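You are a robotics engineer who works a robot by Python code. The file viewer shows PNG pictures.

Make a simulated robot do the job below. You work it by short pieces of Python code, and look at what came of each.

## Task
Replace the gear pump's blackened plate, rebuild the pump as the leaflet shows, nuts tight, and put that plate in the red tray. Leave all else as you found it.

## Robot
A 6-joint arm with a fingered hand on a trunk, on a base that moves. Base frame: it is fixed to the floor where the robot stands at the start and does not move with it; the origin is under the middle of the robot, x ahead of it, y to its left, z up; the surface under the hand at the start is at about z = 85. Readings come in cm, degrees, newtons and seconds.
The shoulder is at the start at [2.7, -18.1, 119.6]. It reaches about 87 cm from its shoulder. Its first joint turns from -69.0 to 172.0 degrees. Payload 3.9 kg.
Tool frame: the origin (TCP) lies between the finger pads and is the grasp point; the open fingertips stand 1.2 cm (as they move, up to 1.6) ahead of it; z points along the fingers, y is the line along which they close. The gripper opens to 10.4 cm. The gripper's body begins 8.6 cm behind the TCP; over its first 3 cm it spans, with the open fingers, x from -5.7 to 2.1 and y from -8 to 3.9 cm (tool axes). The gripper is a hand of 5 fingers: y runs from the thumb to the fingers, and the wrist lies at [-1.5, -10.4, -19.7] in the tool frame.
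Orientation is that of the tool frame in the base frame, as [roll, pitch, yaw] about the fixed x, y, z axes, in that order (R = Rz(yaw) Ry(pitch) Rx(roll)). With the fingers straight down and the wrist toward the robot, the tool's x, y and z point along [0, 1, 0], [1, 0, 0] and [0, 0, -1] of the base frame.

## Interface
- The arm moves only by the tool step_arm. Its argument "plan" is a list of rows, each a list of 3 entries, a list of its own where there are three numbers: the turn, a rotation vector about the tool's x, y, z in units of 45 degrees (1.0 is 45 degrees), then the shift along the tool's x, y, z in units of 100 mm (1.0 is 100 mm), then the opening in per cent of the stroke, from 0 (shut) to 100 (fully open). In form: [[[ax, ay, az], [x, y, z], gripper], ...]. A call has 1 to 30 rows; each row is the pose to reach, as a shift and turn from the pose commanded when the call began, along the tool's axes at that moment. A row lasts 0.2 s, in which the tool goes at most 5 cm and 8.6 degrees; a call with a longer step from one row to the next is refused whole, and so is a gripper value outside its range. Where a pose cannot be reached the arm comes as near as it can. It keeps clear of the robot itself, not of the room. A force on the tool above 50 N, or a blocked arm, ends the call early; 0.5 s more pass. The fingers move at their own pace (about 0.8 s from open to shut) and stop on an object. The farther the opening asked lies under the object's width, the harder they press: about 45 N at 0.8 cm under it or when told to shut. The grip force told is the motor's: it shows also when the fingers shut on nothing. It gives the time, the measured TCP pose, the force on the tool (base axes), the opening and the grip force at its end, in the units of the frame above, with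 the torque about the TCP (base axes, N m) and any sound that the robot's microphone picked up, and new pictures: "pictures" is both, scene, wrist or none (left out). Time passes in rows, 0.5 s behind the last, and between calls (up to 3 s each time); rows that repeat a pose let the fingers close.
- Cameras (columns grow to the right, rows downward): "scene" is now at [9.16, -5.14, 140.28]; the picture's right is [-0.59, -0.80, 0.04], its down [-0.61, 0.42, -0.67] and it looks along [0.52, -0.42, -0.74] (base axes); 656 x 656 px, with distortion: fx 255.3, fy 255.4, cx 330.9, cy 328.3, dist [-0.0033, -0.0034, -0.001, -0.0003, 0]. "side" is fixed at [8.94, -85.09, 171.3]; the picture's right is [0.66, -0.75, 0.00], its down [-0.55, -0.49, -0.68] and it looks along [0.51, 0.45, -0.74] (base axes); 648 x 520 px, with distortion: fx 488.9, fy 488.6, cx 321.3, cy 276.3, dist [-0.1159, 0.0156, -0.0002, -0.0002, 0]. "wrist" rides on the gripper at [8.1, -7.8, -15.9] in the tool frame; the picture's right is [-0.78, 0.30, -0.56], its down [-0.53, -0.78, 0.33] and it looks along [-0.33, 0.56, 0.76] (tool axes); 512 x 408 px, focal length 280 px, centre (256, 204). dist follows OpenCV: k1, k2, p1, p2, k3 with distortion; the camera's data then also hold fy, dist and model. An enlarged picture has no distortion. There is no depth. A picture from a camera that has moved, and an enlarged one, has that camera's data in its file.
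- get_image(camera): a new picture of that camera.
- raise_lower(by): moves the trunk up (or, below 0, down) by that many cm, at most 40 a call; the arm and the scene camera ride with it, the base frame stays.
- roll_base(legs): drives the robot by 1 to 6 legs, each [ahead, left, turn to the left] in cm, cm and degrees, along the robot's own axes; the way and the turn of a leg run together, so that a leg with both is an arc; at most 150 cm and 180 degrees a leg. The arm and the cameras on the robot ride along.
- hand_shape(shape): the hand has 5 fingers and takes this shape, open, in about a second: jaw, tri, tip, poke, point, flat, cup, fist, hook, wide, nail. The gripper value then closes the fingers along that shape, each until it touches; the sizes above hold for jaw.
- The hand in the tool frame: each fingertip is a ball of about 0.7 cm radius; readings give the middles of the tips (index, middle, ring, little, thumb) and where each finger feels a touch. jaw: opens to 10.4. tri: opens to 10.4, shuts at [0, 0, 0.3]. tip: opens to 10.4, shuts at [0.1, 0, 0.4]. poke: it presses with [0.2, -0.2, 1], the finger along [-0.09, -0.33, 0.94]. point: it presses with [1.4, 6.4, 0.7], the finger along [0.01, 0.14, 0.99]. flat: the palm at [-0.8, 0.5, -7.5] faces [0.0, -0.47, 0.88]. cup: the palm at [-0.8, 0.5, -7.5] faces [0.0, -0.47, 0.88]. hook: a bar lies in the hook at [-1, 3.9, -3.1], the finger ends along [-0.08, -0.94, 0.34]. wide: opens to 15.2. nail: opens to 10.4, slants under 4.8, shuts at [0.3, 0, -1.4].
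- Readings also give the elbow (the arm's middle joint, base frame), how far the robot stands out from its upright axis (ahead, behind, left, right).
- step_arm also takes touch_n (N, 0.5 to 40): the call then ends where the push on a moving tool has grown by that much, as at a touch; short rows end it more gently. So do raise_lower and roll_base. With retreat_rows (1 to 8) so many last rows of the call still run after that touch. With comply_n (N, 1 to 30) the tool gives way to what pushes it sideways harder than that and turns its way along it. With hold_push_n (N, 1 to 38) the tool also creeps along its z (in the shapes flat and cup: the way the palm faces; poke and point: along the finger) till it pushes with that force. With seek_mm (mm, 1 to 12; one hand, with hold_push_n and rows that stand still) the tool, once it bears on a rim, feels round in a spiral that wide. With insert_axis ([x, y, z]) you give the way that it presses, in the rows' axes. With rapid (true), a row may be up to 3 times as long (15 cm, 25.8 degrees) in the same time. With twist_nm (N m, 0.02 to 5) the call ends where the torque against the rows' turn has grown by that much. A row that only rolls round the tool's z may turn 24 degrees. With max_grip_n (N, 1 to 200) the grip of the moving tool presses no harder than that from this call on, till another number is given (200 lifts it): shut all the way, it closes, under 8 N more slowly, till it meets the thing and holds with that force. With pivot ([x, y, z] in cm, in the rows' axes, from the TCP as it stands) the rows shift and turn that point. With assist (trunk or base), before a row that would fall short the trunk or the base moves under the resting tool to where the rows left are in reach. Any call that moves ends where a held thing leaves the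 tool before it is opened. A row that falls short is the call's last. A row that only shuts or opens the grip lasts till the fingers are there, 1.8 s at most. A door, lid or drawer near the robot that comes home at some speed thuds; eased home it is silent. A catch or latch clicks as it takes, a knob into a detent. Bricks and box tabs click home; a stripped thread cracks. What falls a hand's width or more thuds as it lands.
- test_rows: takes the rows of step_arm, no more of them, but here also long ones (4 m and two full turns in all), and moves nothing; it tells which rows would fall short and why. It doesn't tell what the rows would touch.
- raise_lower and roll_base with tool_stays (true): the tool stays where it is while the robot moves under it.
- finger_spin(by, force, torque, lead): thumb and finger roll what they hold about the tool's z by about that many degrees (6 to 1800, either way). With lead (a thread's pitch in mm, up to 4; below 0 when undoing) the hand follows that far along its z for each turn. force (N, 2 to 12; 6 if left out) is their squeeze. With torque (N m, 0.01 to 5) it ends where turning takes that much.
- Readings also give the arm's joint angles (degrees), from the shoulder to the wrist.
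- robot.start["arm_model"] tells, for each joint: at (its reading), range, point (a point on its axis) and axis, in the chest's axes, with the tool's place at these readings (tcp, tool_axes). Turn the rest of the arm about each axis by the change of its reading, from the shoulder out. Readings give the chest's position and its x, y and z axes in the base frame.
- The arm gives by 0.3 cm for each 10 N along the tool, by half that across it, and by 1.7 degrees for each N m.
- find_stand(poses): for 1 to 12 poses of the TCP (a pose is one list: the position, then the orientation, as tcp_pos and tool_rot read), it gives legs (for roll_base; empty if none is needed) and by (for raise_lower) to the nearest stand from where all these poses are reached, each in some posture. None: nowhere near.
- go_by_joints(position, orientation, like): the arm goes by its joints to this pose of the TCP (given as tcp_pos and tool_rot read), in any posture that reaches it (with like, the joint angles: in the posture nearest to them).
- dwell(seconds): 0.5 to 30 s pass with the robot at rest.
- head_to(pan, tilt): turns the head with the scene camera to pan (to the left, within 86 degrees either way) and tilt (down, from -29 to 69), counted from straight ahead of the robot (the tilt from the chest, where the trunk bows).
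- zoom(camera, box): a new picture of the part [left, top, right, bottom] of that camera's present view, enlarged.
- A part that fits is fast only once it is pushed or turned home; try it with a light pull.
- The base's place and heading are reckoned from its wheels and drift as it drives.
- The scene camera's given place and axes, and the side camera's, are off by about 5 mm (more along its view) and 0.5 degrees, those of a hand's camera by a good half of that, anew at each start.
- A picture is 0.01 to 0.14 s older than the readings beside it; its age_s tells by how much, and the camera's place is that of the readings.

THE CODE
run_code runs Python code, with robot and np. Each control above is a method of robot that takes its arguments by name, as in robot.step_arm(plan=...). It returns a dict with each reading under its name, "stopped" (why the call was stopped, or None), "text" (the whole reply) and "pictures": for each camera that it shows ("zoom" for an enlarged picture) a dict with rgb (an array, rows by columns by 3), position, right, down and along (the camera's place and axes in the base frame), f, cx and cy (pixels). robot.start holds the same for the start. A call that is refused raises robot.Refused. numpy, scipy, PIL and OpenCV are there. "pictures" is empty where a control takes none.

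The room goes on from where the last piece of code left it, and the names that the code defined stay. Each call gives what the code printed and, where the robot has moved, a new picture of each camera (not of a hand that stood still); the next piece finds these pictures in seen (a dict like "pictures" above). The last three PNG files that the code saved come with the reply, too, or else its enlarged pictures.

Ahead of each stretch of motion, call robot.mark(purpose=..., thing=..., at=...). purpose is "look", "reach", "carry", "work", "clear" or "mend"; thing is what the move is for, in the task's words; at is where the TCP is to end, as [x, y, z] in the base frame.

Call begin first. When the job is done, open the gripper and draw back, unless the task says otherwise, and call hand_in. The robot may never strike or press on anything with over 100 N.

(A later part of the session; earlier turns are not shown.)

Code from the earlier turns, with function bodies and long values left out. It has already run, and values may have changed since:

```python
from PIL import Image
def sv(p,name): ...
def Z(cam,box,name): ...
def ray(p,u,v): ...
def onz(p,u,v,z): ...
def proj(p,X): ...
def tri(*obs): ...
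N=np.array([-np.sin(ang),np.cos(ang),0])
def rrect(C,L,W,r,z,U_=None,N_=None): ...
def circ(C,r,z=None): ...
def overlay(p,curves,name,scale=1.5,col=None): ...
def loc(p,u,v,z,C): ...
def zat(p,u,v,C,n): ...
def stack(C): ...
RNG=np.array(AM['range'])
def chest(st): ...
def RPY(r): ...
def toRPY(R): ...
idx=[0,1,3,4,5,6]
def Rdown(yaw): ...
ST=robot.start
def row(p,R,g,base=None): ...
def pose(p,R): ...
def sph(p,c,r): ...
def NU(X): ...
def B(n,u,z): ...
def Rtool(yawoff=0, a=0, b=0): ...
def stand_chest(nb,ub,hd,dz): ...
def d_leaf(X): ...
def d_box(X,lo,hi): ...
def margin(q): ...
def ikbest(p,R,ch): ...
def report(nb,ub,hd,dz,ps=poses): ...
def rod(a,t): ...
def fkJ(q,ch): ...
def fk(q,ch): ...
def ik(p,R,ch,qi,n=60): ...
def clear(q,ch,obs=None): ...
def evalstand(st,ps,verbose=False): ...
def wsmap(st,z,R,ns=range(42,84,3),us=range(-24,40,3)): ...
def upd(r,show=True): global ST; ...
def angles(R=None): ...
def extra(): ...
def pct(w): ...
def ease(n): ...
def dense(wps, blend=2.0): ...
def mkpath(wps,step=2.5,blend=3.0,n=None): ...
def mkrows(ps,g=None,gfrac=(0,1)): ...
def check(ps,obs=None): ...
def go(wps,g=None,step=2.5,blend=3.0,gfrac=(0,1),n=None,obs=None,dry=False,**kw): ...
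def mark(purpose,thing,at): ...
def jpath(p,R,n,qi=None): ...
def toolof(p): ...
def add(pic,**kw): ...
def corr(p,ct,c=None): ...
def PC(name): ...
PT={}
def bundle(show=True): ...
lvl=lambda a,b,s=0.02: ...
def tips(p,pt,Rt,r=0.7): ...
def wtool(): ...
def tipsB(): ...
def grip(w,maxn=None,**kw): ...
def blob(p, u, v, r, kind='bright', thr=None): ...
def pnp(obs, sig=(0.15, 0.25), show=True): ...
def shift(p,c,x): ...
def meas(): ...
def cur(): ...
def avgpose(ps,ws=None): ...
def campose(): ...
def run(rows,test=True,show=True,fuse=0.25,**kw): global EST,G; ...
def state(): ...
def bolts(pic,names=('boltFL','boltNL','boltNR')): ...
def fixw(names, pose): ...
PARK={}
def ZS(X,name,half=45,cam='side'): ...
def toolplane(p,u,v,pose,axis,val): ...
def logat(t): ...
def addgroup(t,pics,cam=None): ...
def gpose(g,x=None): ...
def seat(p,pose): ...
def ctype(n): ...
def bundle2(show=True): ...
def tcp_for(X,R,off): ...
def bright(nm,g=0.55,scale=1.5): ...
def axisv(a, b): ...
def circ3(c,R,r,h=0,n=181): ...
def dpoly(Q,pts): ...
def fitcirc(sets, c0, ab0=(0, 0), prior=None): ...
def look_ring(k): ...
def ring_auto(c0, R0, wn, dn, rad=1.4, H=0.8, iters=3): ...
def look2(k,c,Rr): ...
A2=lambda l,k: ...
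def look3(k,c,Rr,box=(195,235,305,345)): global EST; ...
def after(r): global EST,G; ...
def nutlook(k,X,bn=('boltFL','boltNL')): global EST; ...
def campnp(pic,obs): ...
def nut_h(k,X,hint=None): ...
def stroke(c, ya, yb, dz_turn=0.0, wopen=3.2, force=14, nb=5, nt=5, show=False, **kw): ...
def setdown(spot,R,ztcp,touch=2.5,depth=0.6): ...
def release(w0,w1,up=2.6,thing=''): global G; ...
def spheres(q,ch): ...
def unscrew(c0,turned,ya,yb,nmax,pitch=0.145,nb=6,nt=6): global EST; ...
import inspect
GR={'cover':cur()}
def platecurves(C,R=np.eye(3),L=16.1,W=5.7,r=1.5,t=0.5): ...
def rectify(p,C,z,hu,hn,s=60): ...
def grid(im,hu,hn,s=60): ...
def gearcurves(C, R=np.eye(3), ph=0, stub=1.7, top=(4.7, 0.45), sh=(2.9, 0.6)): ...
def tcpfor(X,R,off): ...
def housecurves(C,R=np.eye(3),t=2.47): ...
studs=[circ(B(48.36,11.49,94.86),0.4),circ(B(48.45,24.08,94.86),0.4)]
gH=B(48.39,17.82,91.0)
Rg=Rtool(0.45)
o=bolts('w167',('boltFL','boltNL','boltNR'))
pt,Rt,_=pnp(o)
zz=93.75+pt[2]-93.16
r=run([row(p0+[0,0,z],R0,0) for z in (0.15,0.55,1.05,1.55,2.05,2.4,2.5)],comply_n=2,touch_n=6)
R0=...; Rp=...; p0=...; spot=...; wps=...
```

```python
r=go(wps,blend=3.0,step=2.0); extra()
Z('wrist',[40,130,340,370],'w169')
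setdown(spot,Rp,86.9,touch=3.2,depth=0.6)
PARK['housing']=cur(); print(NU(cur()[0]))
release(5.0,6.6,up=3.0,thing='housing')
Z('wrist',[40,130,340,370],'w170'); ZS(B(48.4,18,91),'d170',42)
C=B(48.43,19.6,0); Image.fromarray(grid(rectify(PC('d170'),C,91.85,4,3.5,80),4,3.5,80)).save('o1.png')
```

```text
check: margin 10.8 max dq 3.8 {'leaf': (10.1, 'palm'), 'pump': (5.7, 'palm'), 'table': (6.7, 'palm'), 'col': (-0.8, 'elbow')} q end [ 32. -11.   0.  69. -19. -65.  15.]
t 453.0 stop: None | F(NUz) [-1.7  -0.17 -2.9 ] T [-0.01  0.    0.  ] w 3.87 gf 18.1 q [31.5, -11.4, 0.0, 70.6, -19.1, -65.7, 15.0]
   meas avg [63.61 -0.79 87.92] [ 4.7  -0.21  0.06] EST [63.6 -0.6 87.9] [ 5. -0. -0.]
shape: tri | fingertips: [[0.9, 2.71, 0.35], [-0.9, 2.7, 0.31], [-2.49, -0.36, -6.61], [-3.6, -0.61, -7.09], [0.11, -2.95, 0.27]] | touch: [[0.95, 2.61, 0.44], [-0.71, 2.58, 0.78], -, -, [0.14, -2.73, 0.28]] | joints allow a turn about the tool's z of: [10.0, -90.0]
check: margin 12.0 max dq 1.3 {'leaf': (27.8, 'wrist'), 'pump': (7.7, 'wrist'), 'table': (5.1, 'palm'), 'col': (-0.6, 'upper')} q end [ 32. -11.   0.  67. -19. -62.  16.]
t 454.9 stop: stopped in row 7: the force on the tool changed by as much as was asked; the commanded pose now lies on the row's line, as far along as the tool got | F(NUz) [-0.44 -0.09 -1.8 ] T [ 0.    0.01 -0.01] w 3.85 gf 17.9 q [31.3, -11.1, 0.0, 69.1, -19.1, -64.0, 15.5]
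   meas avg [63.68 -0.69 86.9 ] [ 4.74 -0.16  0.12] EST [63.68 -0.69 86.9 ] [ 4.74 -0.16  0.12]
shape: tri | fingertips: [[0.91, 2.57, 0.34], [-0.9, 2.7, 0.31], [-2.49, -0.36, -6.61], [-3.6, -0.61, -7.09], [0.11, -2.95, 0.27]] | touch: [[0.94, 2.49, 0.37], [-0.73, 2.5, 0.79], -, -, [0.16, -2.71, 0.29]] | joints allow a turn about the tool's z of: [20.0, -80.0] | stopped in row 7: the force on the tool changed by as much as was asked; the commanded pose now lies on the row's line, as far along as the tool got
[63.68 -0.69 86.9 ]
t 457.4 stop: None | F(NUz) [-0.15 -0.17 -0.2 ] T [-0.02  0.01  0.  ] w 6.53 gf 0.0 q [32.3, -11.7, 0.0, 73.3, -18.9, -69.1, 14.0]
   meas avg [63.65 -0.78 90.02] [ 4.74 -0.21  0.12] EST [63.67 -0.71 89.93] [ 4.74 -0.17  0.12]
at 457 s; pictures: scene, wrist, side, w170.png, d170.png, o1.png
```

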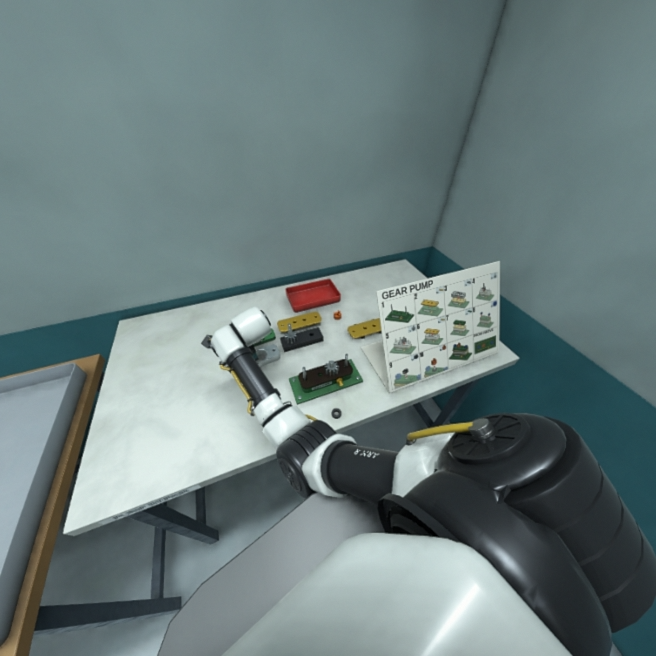

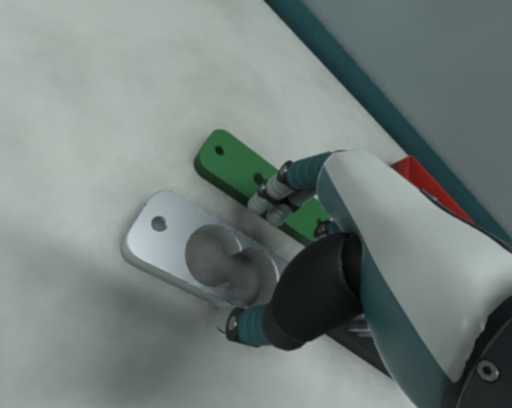

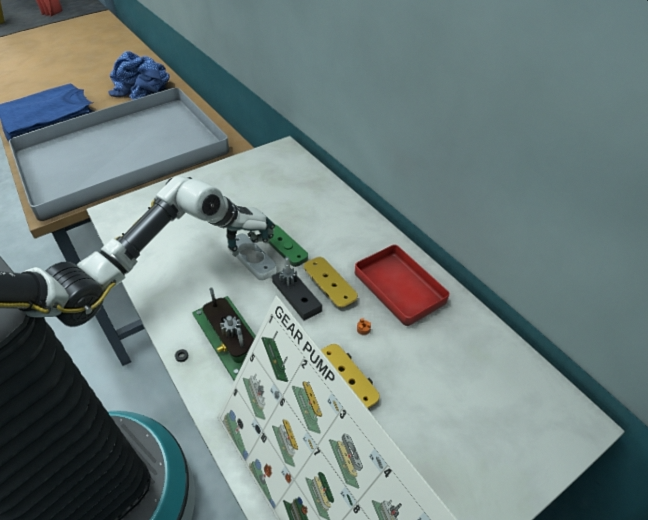

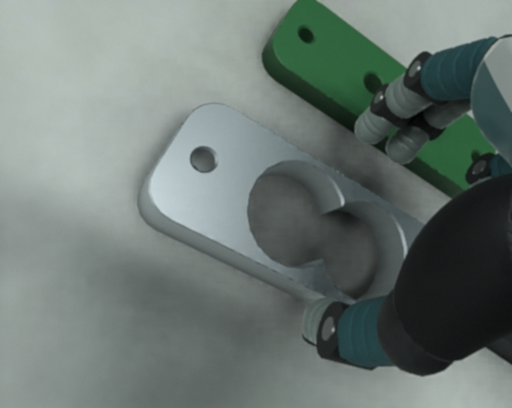

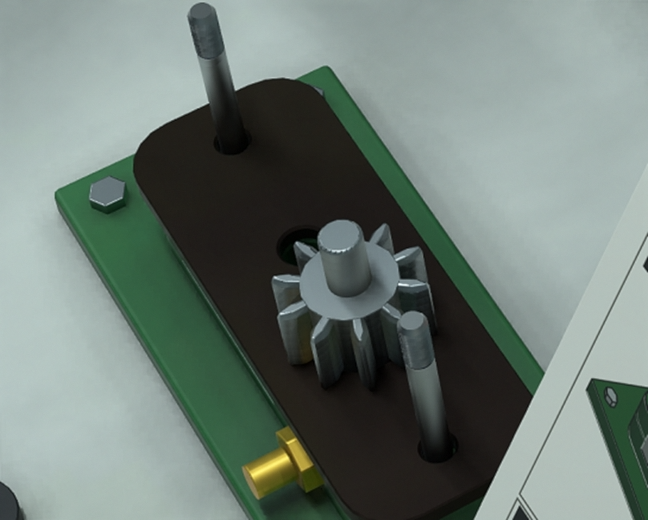

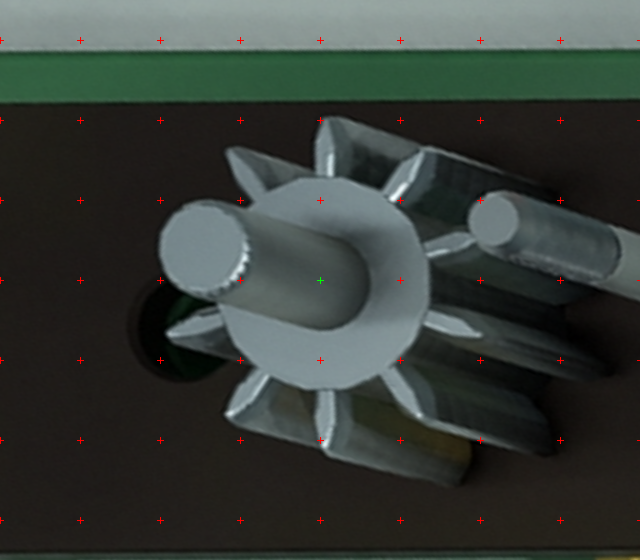

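```python
ZS(B(48.4,17.8,89.5),'s171',42,'scene'); overlay(PC('s171'),platecurves(B(48.40,17.8,89.45))+studs+[rrect(B(48.4,17.8,0),15.3,5.25,1.3,88.95)],'o3.png',1.5)
gI=B(48.40,19.70,91.62); RI=Rtool(18); mark('reach','idler gear',gI); p0,R0=cur()
r=go([(p0+[0,0,5],R0),(B(57,11,98),Rtool(10)),(gI*[1,1,0]+[0,0,96.6],RI)],g=pct(8),blend=4,step=2.8)
r=robot.hand_shape(shape='tip'); upd(r); G=100
Z('wrist',[20,110,340,365],'w171'); o=bolts('w171',('boltFL','boltNL')); pt,Rt,_=pnp(o); EST=avgpose([(pt,Rt),cur()],[0.7,0.3])
r=go([(gI,RI)],g=pct(5.2),n=8,max_grip_n=30); extra()
Z('wrist',[20,110,340,365],'w172'); o=bolts('w172',('boltFL','boltNL')); pt,Rt,_=pnp(o); print(tipsB())
Z('wrist',[190,190,330,302],'w173'); fixw(['w173'],(pt,Rt))
overlay(PC('w173'),gearcurves(B(48.40,19.65,91.87),ph=18,top=(1.75,0.6),sh=None,stub=1.5),'o2.png',1.6,col=(255,0,0))
```

```text
check: margin 11.1 max dq 5.7 {'leaf': (8.2, 'palm'), 'pump': (4.7, 'palm'), 'table': (9.0, 'palm'), 'col': (-0.4, 'upper')} q end [ -1.  34.   0. 128.  28. -84.  17.]
t 461.9 stop: None | F(NUz) [-0.11 -0.8  -0.9 ] T [-0.01 -0.02 -0.03] w 8.07 gf 0.0 q [-0.6, 34.1, 0.0, 128.3, 28.1, -85.0, 17.6]
   meas avg [48.34 19.72 96.61] [17.99 -0.1  -0.18] EST [48.39 19.71 96.6 ] [18.   -0.02 -0.05]
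t 462.8 stop: None | F(NUz) [-0.39  0.1   0.4 ] T [-0.03 -0.02  0.  ] w 9.66 gf 0.1 q [-0.6, 34.1, 0.0, 128.4, 28.0, -85.0, 17.7]
pnp [48.54 19.68 96.78] [19.09 -0.03  0.24] by cam [48.39 19.67 96.67] read [48.39 19.71 96.6 ] res [-0.04 -0.09  0.04  0.08]
check: margin 16.6 max dq 1.3 {'leaf': (7.4, 'palm'), 'pump': (-0.2, 'palm'), 'table': (10.4, 'palm'), 'col': (7.9, 'upper')} q end [ -3.  28.   0. 122.  23. -78.  12.]
t 465.5 stop: None | F(NUz) [0.74 0.84 0.  ] T [-0.04  0.02  0.01] w 5.26 gf 0.2 q [-3.6, 28.4, 0.0, 122.8, 23.1, -78.6, 12.8]
   meas avg [48.38 19.77 91.59] [17.56 -0.19 -0.26] EST [48.4  19.72 91.61] [17.89 -0.05 -0.07]
shape: tip | fingertips: [[0.01, 3.17, 0.41], [-0.83, -0.46, -4.78], [-2.54, -0.67, -5.5], [-3.56, -0.79, -6.2], [0.01, -3.54, 0.27]] | joints allow a turn about the tool's z of: [100.0, -90.0]
pnp [48.64 19.66 91.65] [18.69 -0.08  0.19] by cam [48.32 19.73 91.61] read [48.4  19.72 91.61] res [-0.06 -0.09  0.06  0.08]
[[51.41 18.73 91.2 ]
 [48.22 20.65 96.39]
 [48.55 22.34 97.11]
 [48.75 23.35 97.81]
 [45.02 20.8  91.35]]
at 466 s; pictures: scene, wrist, side, w172.png, w173.png, o2.png
```

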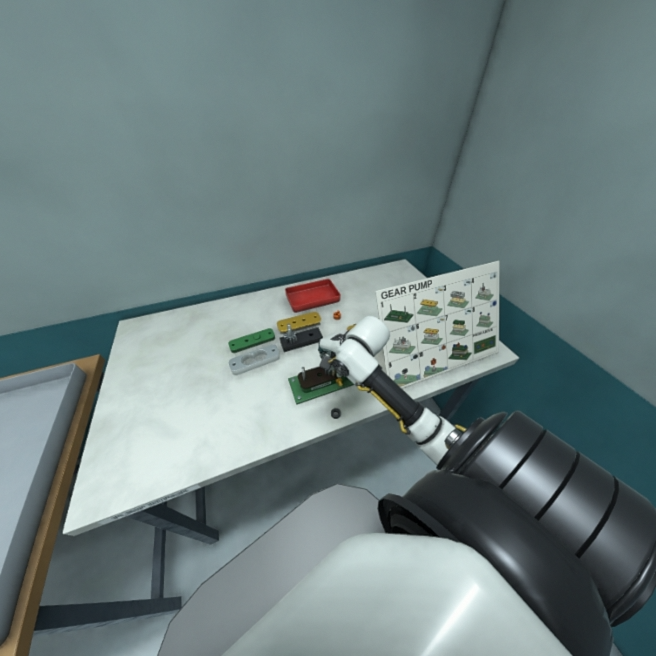

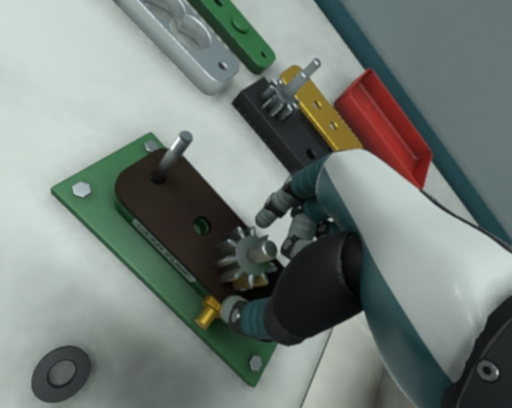

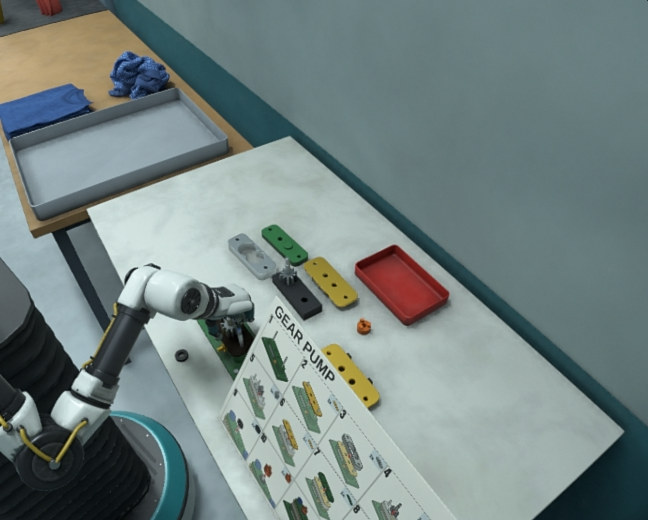

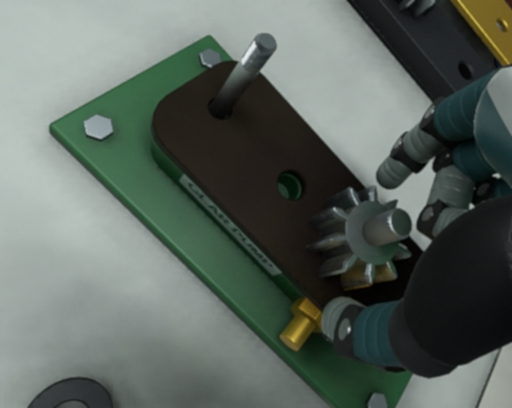

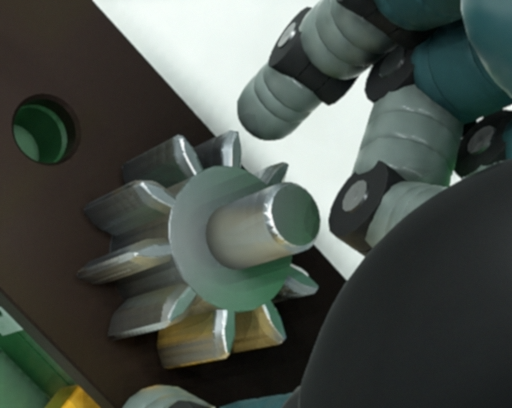

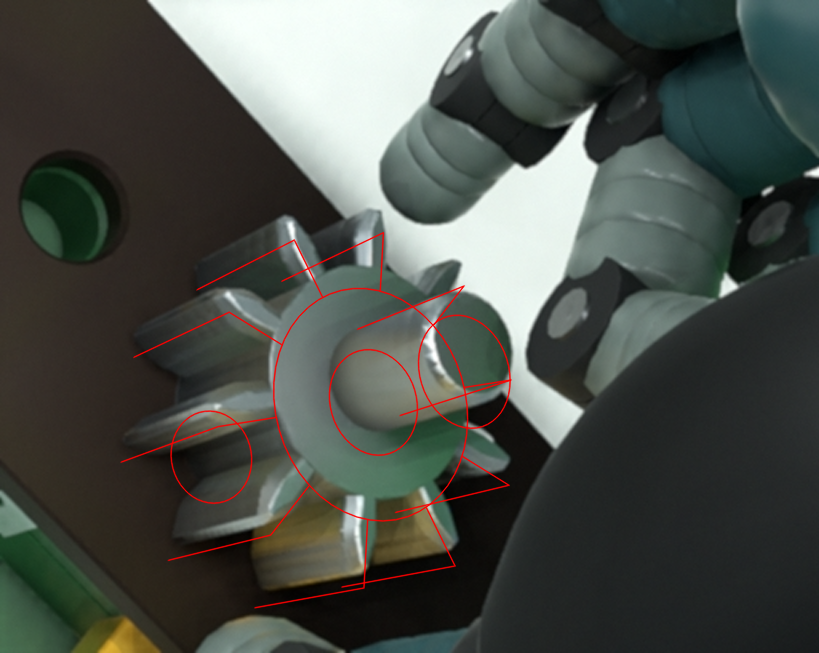

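```python
Z('wrist',[30,160,310,383],'w174'); o=bolts('w174',('boltNL','boltNR')); pt,Rt,_=pnp(o); fixw(['w173'],(pt,Rt))
overlay(PC('w173'),gearcurves(B(48.40,19.65,91.87),ph=18,top=(1.75,0.6),sh=None,stub=1.5),'o2.png',1.6,col=(255,0,0))
print(Rt.T@(B(48.40,19.65,91.87)-pt))
```

```text
pnp [48.45 19.79 91.58] [17.48 -0.15 -0.19] by cam [48.32 19.73 91.61] read [48.4  19.72 91.61] res [ 0.  0. -0. -0.]
[ 0.15 -0.   -0.29]
at 466 s; pictures: w174.png, o2.png
```

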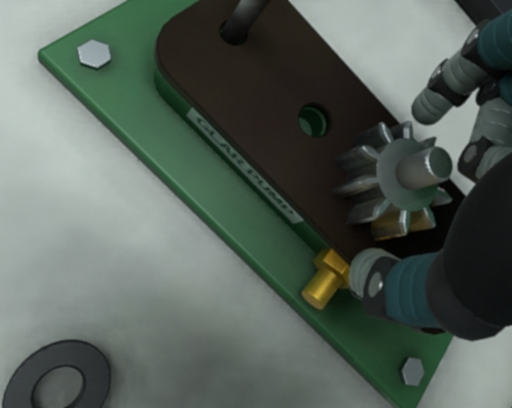

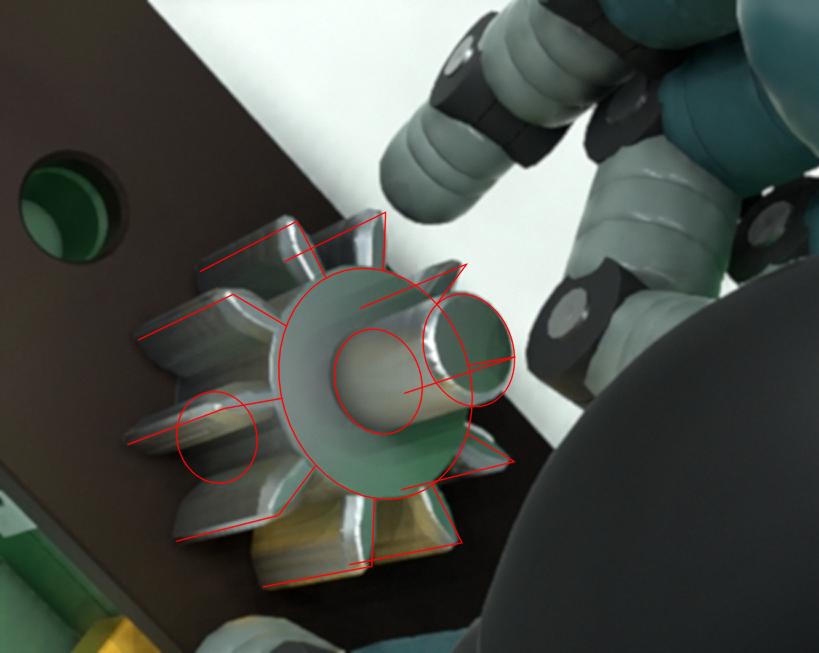

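```python
EST=(pt,avgpose([(pt,Rt),cur()])[1]); gI=B(48.41,19.66,91.6)
r=run([row(gI,RI,pct(4.8)),row(gI,RI,0),row(gI,RI,0),row(gI,RI,0)],max_grip_n=12); extra()
Z('wrist',[30,160,310,383],'w175'); o=bolts('w175',('boltNL','boltNR')); pt,Rt,_=pnp(o); GR['idler']=(pt,Rt); Z('wrist',[190,190,330,302],'w176')
mark('carry','idler gear',B(66.47,19.2,89.4)); p0,R0=cur()
r=run([row(p0+[0,0,z],R0,0) for z in (0.05,0.25,0.6,0.9,1.0)],touch_n=8); extra()
Z('wrist',[190,190,330,302],'w177'); ZS(B(48.4,19.6,92.5),'d177',25)
```

```text
t 467.6 stop: None | F(NUz) [-0.51 -0.38 -0.9 ] T [-0.01  0.01 -0.04] w 3.01 gf 12.3 q [-3.4, 27.3, 0.0, 122.9, 21.7, -79.1, 12.0]
   meas avg [48.38 19.67 91.58] [17.5   0.46 -0.1 ] EST [48.4  19.66 91.6 ] [17.88  0.11 -0.03]
mean force: [0.14, -0.19, -0.08] | shape: tip | fingertips: [[0.1, 2.16, 0.42], [-0.91, -0.36, -5.61], [-2.47, -0.74, -6.26], [-3.57, -0.73, -6.97], [0.03, -2.2, 0.27]] | touch: [[0.13, 1.79, 0.36], -, -, -, [-0.02, -1.77, 0.33]] | joints allow a turn about the tool's z of: [100.0, -90.0]
pnp [48.4  19.67 91.55] [17.46  0.51 -0.11] by cam [48.44 19.67 91.55] read [48.4  19.66 91.6 ] res [-0.  0. -0.  0.]
t 469.0 stop: None | F(NUz) [-0.23  0.68 -2.6 ] T [-0.01  0.01  0.02] w 3.01 gf 11.5 q [-2.9, 28.2, 0.0, 124.1, 22.5, -80.6, 12.9]
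   meas avg [48.32 19.58 92.61] [17.53  0.39 -0.13] EST [48.38 19.64 92.6 ] [17.79  0.18 -0.05]
shape: tip | fingertips: [[0.1, 2.16, 0.42], [-0.93, -0.23, -5.93], [-2.48, -0.59, -6.5], [-3.61, -0.61, -7.01], [0.03, -2.2, 0.27]] | touch: [[0.1, 1.8, 0.42], -, -, -, [-0.02, -1.76, 0.3]] | joints allow a turn about the tool's z of: [100.0, -90.0]
at 469 s; pictures: scene, wrist, side, w176.png, w177.png, d177.png
```

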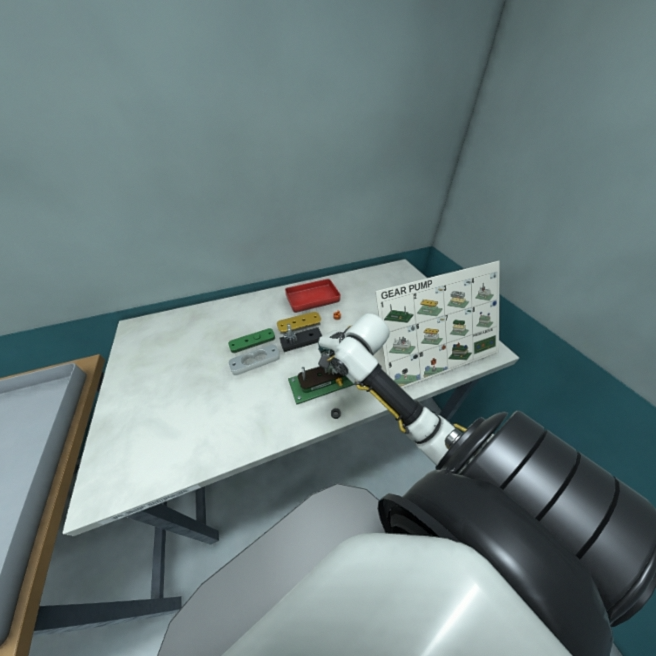

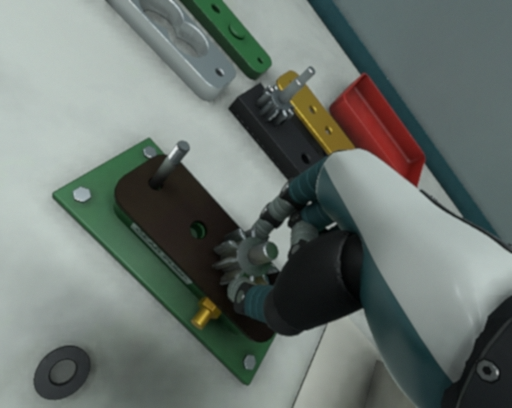

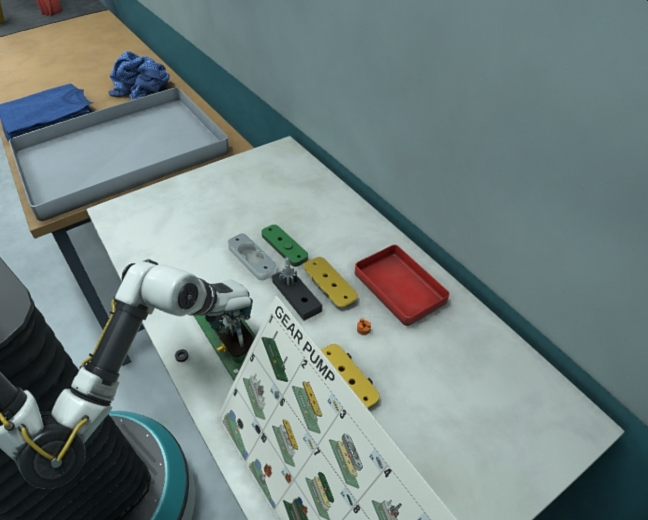

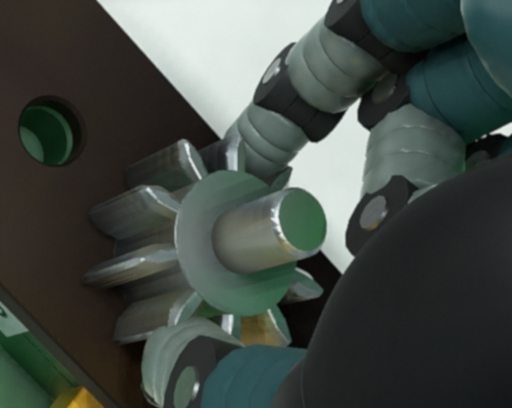

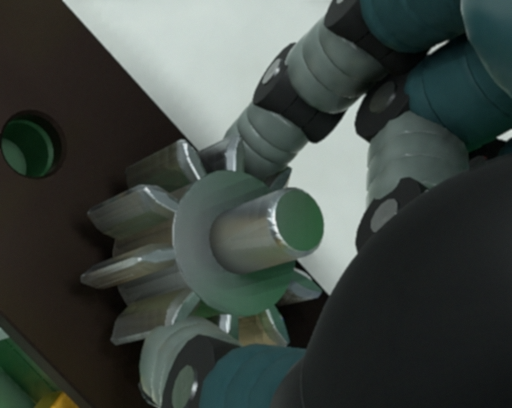

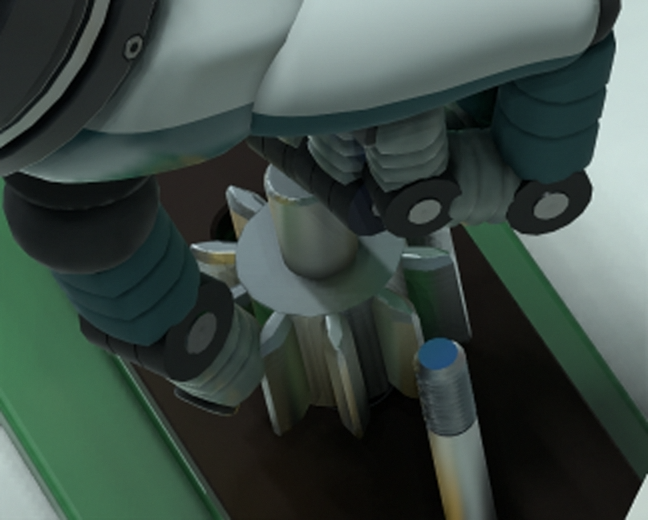

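```python
g0,R0=GR['idler']; offI=R0.T@(B(48.41,19.63,91.85)-g0); print(offI)
RIh=Rtool(17.8,0.3,-0.1); tg=tcpfor(B(66.47,19.2,87.33+2.35),RIh,offI); p0,R0=cur()
r=go([(p0+[0,0,3.4],R0),(B(58,19.4,96),RIh),(tg+[0,0,5.5],RIh),(tg+[0,0,2.2],RIh)],blend=1.5,step=2.0); extra()
Z('wrist',[100,130,380,354],'w178'); ZS(B(66.5,18,89.5),'d178',30)
pt,Rt=avgpose([meas(),campose()])
cs=gearcurves(pt+Rt@offI,ph=18,stub=1.5,top=(1.75,0.6),sh=None)+[circ(PT['holdL'],0.75),circ(PT['holdR'],0.75)]
overlay(PC('d178'),cs,'o1.png',1.5,col=(255,0,0)); overlay(PC('w178'),cs+[np.array([PT['hold_c1'],PT['hold_c2'],PT['hold_c3']])],'o2.png',1.6,col=(255,0,0))
```

```text
[ 0.03  0.02 -0.3 ]
check: margin 17.9 max dq 5.2 {'leaf': (6.3, 'wrist'), 'pump': (0.9, 'palm'), 'table': (10.4, 'palm'), 'col': (7.1, 'upper')} q end [ 32.  18.   0.  78.  20. -73.  -7.]
t 473.9 stop: None | F(NUz) [-0.68 -0.23 -2.1 ] T [-0.04  0.02  0.01] w 2.98 gf 11.9 q [30.6, 18.1, 0.0, 79.9, 19.8, -73.6, -6.1]
   meas avg [66.24 19.2  91.52] [17.55  0.47 -0.15] EST [66.41 19.23 91.56] [17.74  0.34 -0.11]
shape: tip | fingertips: [[0.1, 2.16, 0.42], [-0.93, -0.23, -5.93], [-2.48, -0.59, -6.5], [-3.61, -0.61, -7.01], [0.07, -2.21, 0.29]] | touch: [[0.02, 1.79, 0.42], -, -, -, [0.13, -1.76, 0.24]] | joints allow a turn about the tool's z of: [110.0, -60.0]
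at 474 s; pictures: scene, wrist, side, d178.png, o1.png, o2.png
```

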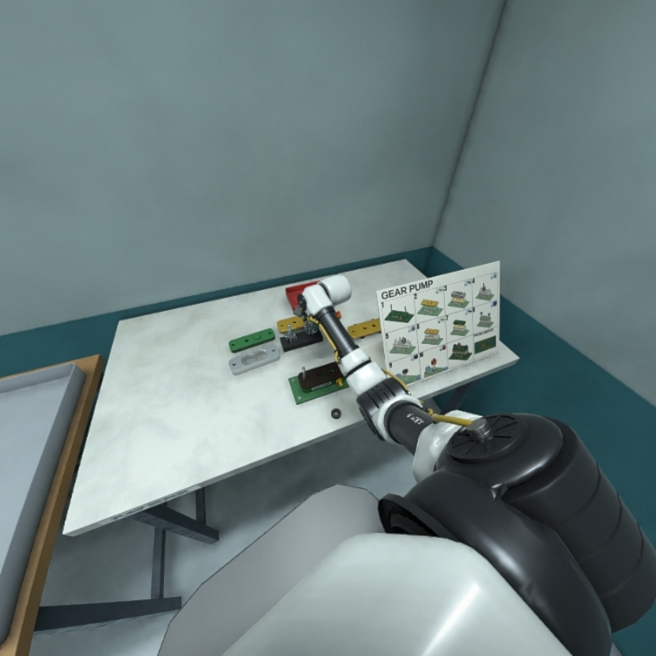

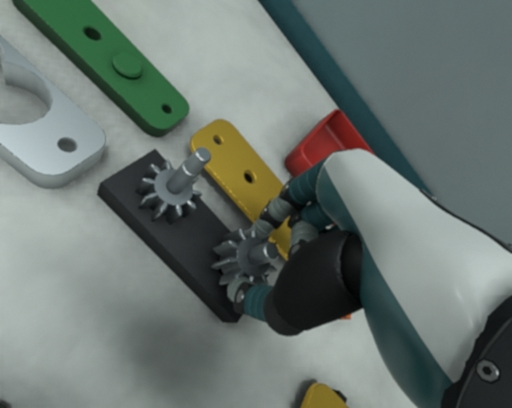

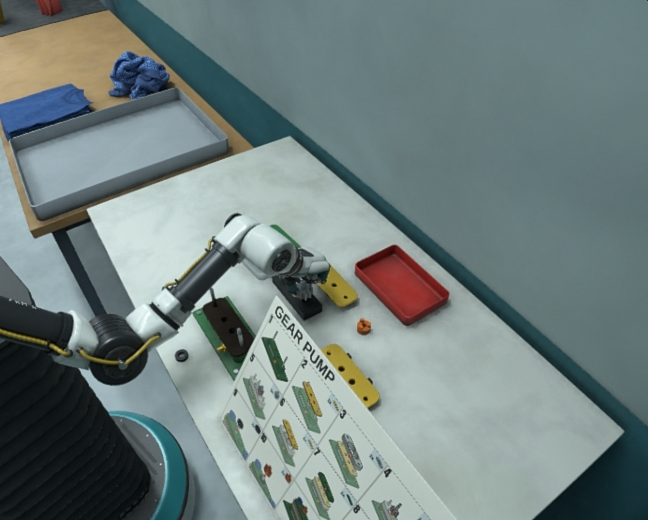

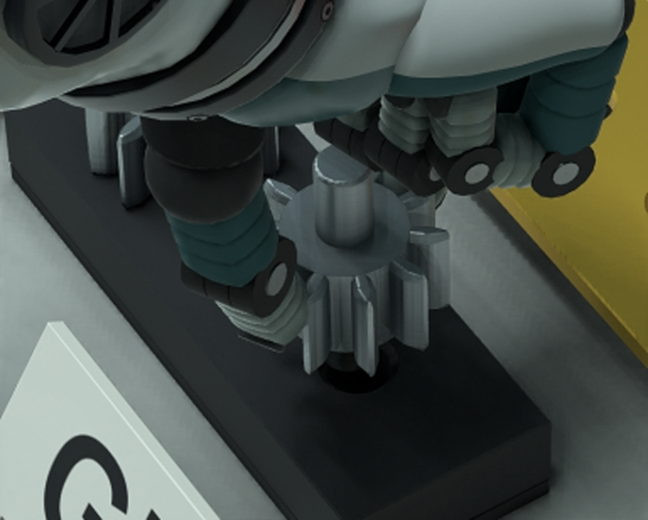

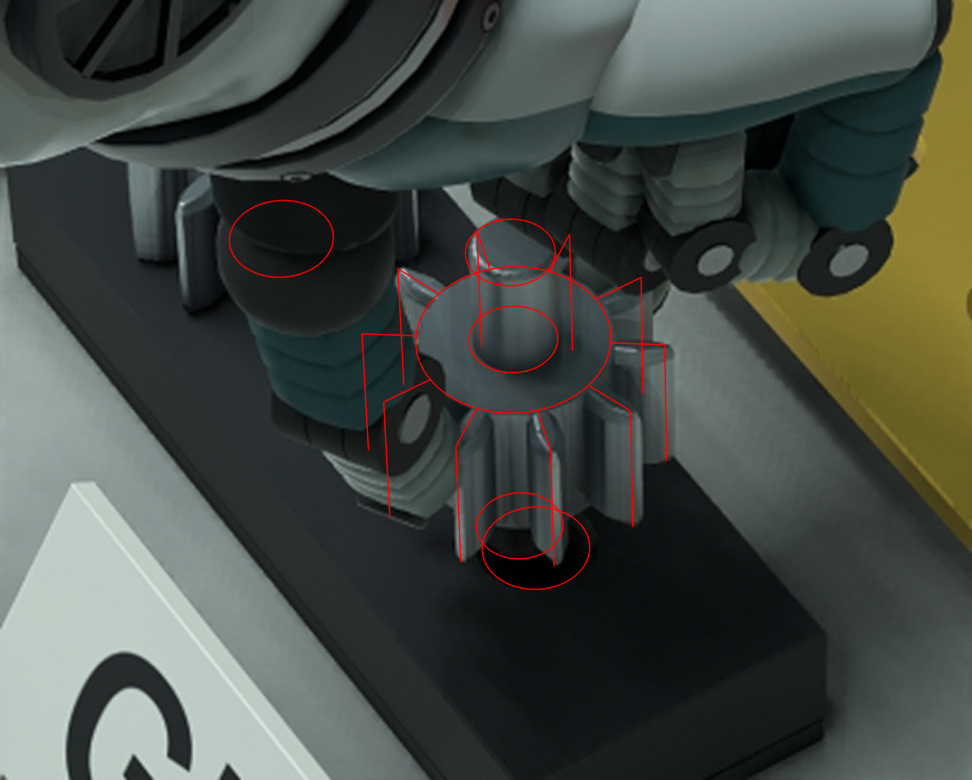

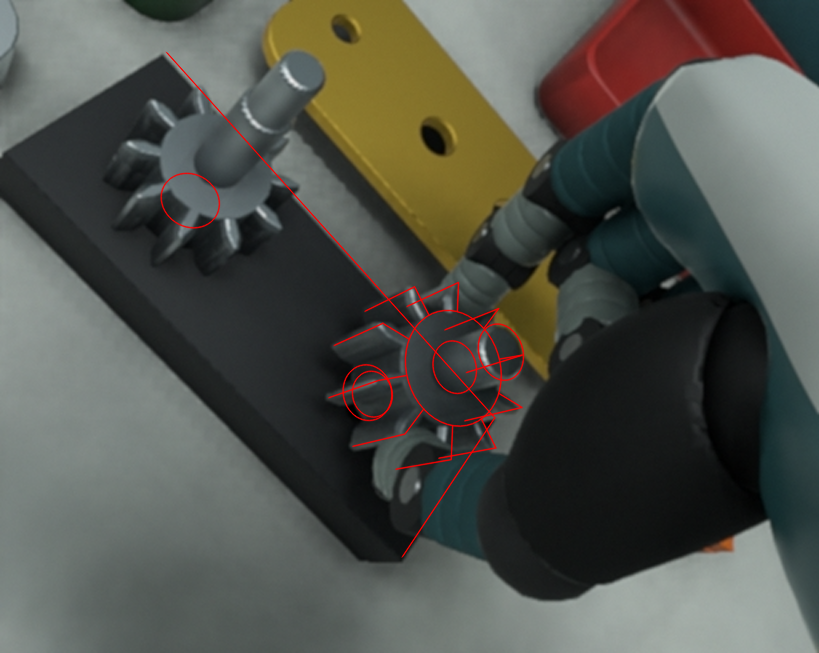

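```python
EST=(B(66.3,19.22,91.53),cur()[1])
r=go([(tg+[0,0,1.7],RIh),(tg-[0,0,0.4],RIh)],n=10,blend=0.2,touch_n=3.2); extra()
ZS(B(66.5,18,89.5),'d179',30)
ZS(B(48.4,17.8,89.5),'d180',45); overlay(PC('d180'),platecurves(B(48.40,17.8,89.47))+studs,'o1.png',1.5)
overlay(PC('s171'),platecurves(B(48.40,17.8,89.47))+studs+[rrect(B(48.4,17.8,0),15.3,5.25,1.3,88.95)],'o3.png',1.5)
```

```text
check: margin 40.3 max dq 1.4 {'leaf': (6.7, 'wrist'), 'pump': (3.8, 'fore'), 'table': (7.8, 'palm'), 'col': (6.8, 'upper')} q end [ 31.  17.   0.  75.  20. -69.  -8.]
t 476.3 stop: stopped in row 9: the force on the tool changed by as much as was asked; the commanded pose now lies on the row's line, as far along as the tool got | F(NUz) [-0.77  0.62 -2.2 ] T [-0.02 -0.05 -0.01] w 2.88 gf 11.6 q [30.4, 17.6, 0.0, 76.7, 19.8, -70.5, -7.2]
   meas avg [66.51 19.4  89.57] [17.52  0.34 -0.22] EST [66.51 19.4  89.57] [17.52  0.34 -0.22]
shape: tip | fingertips: [[0.1, 2.16, 0.42], [-0.93, -0.23, -5.93], [-2.48, -0.4, -6.44], [-3.61, -0.61, -7.01], [0.07, -2.21, 0.29]] | touch: [[0.13, 1.74, 0.42], -, -, -, [0.09, -1.79, 0.34]] | joints allow a turn about the tool's z of: [110.0, -60.0] | stopped in row 9: the force on the tool changed by as much as was asked; the commanded pose now lies on the row's line, as far along as the tool got
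at 476 s; pictures: scene, wrist, side, d180.png, o1.png, o3.png
```

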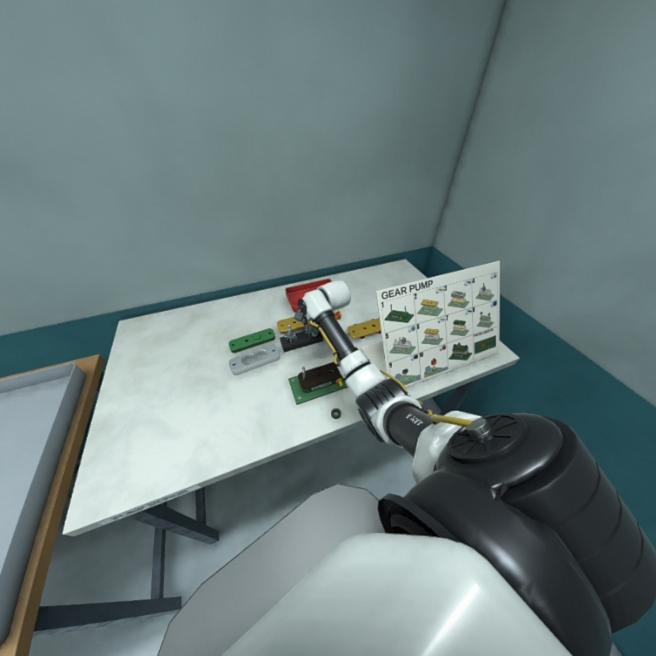

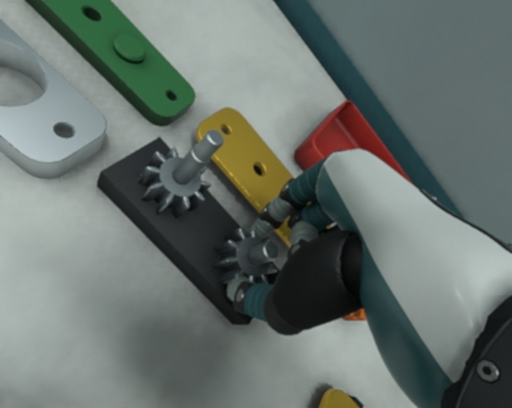

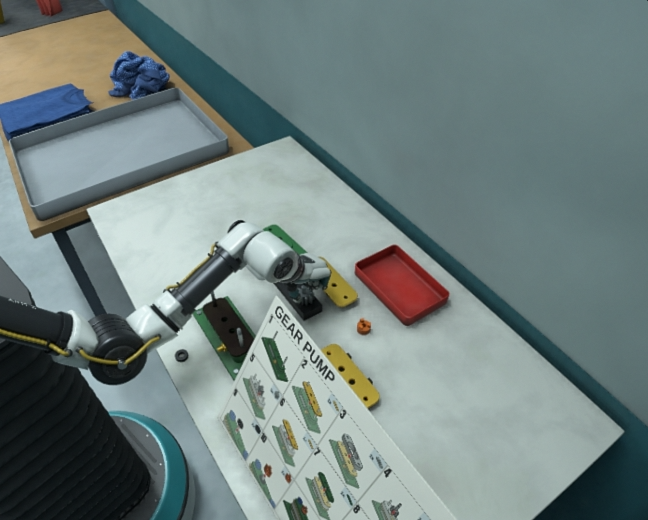

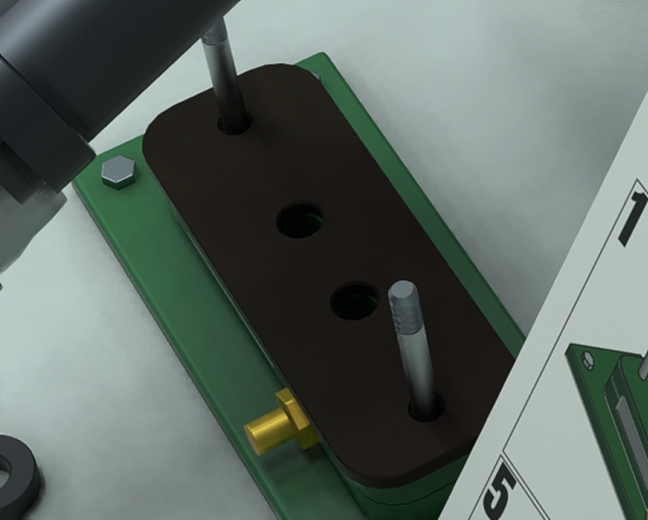

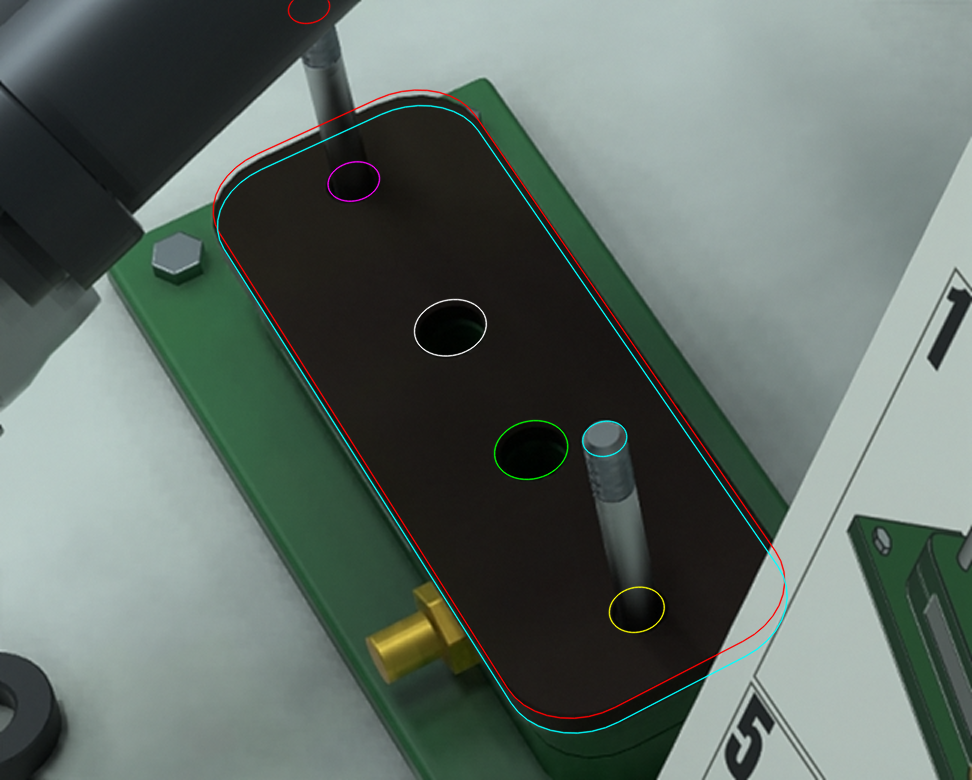

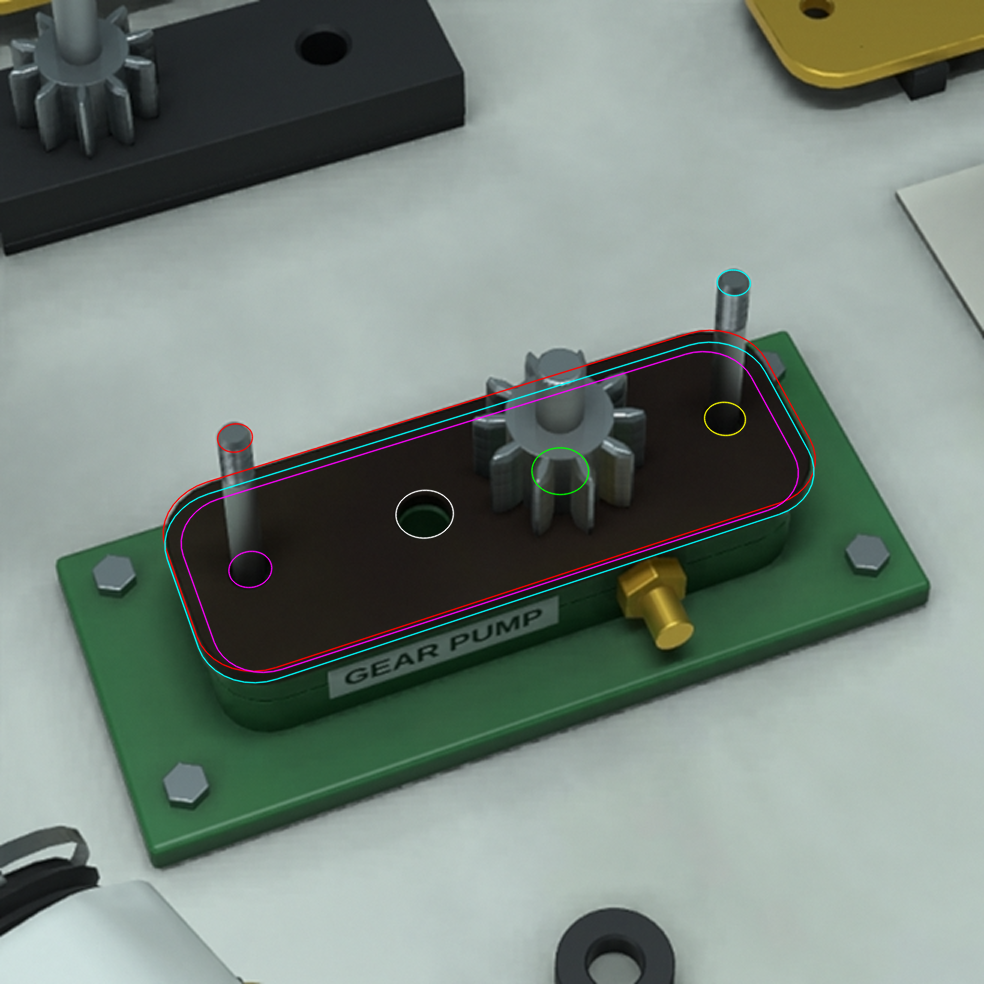

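```python
PARK['idler']=cur()
release(3.2,5.0,up=3.6,thing='idler gear')
ZS(B(66.5,16,89.5),'d181',30)
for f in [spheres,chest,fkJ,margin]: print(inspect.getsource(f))
print(RNG,idx); print(ST['text'])
```

```text
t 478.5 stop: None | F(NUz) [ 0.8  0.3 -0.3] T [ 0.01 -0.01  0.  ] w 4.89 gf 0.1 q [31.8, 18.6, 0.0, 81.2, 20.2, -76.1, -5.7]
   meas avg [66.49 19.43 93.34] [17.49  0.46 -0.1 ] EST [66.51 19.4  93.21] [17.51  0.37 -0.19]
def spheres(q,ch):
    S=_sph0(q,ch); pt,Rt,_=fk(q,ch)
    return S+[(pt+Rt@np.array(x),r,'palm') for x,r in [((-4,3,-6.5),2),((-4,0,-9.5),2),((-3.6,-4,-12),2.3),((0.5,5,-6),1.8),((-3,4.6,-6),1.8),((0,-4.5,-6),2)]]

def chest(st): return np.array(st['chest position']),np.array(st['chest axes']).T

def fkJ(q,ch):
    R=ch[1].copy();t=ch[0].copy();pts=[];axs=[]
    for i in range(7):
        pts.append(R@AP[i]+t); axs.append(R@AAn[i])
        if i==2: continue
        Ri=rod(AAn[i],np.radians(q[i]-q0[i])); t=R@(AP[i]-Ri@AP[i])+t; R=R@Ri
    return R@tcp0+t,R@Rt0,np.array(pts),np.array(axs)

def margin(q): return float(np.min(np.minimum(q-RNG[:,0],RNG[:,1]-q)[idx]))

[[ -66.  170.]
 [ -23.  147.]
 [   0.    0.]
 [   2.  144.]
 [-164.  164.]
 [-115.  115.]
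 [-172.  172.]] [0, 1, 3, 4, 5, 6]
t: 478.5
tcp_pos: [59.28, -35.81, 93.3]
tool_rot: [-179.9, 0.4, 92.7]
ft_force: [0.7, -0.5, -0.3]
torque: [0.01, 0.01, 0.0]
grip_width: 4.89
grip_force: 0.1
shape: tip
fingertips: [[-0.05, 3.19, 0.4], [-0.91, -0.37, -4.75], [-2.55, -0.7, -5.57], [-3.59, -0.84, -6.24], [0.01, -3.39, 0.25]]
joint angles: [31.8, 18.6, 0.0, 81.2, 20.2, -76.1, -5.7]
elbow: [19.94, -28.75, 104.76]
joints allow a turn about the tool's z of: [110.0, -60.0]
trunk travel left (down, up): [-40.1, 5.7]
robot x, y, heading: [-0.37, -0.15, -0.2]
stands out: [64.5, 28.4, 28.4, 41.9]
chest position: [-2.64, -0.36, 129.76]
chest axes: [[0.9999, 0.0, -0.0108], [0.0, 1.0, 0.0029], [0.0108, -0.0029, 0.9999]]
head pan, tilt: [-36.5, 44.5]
at 479 s; pictures: scene, wrist, side, d181.png
```

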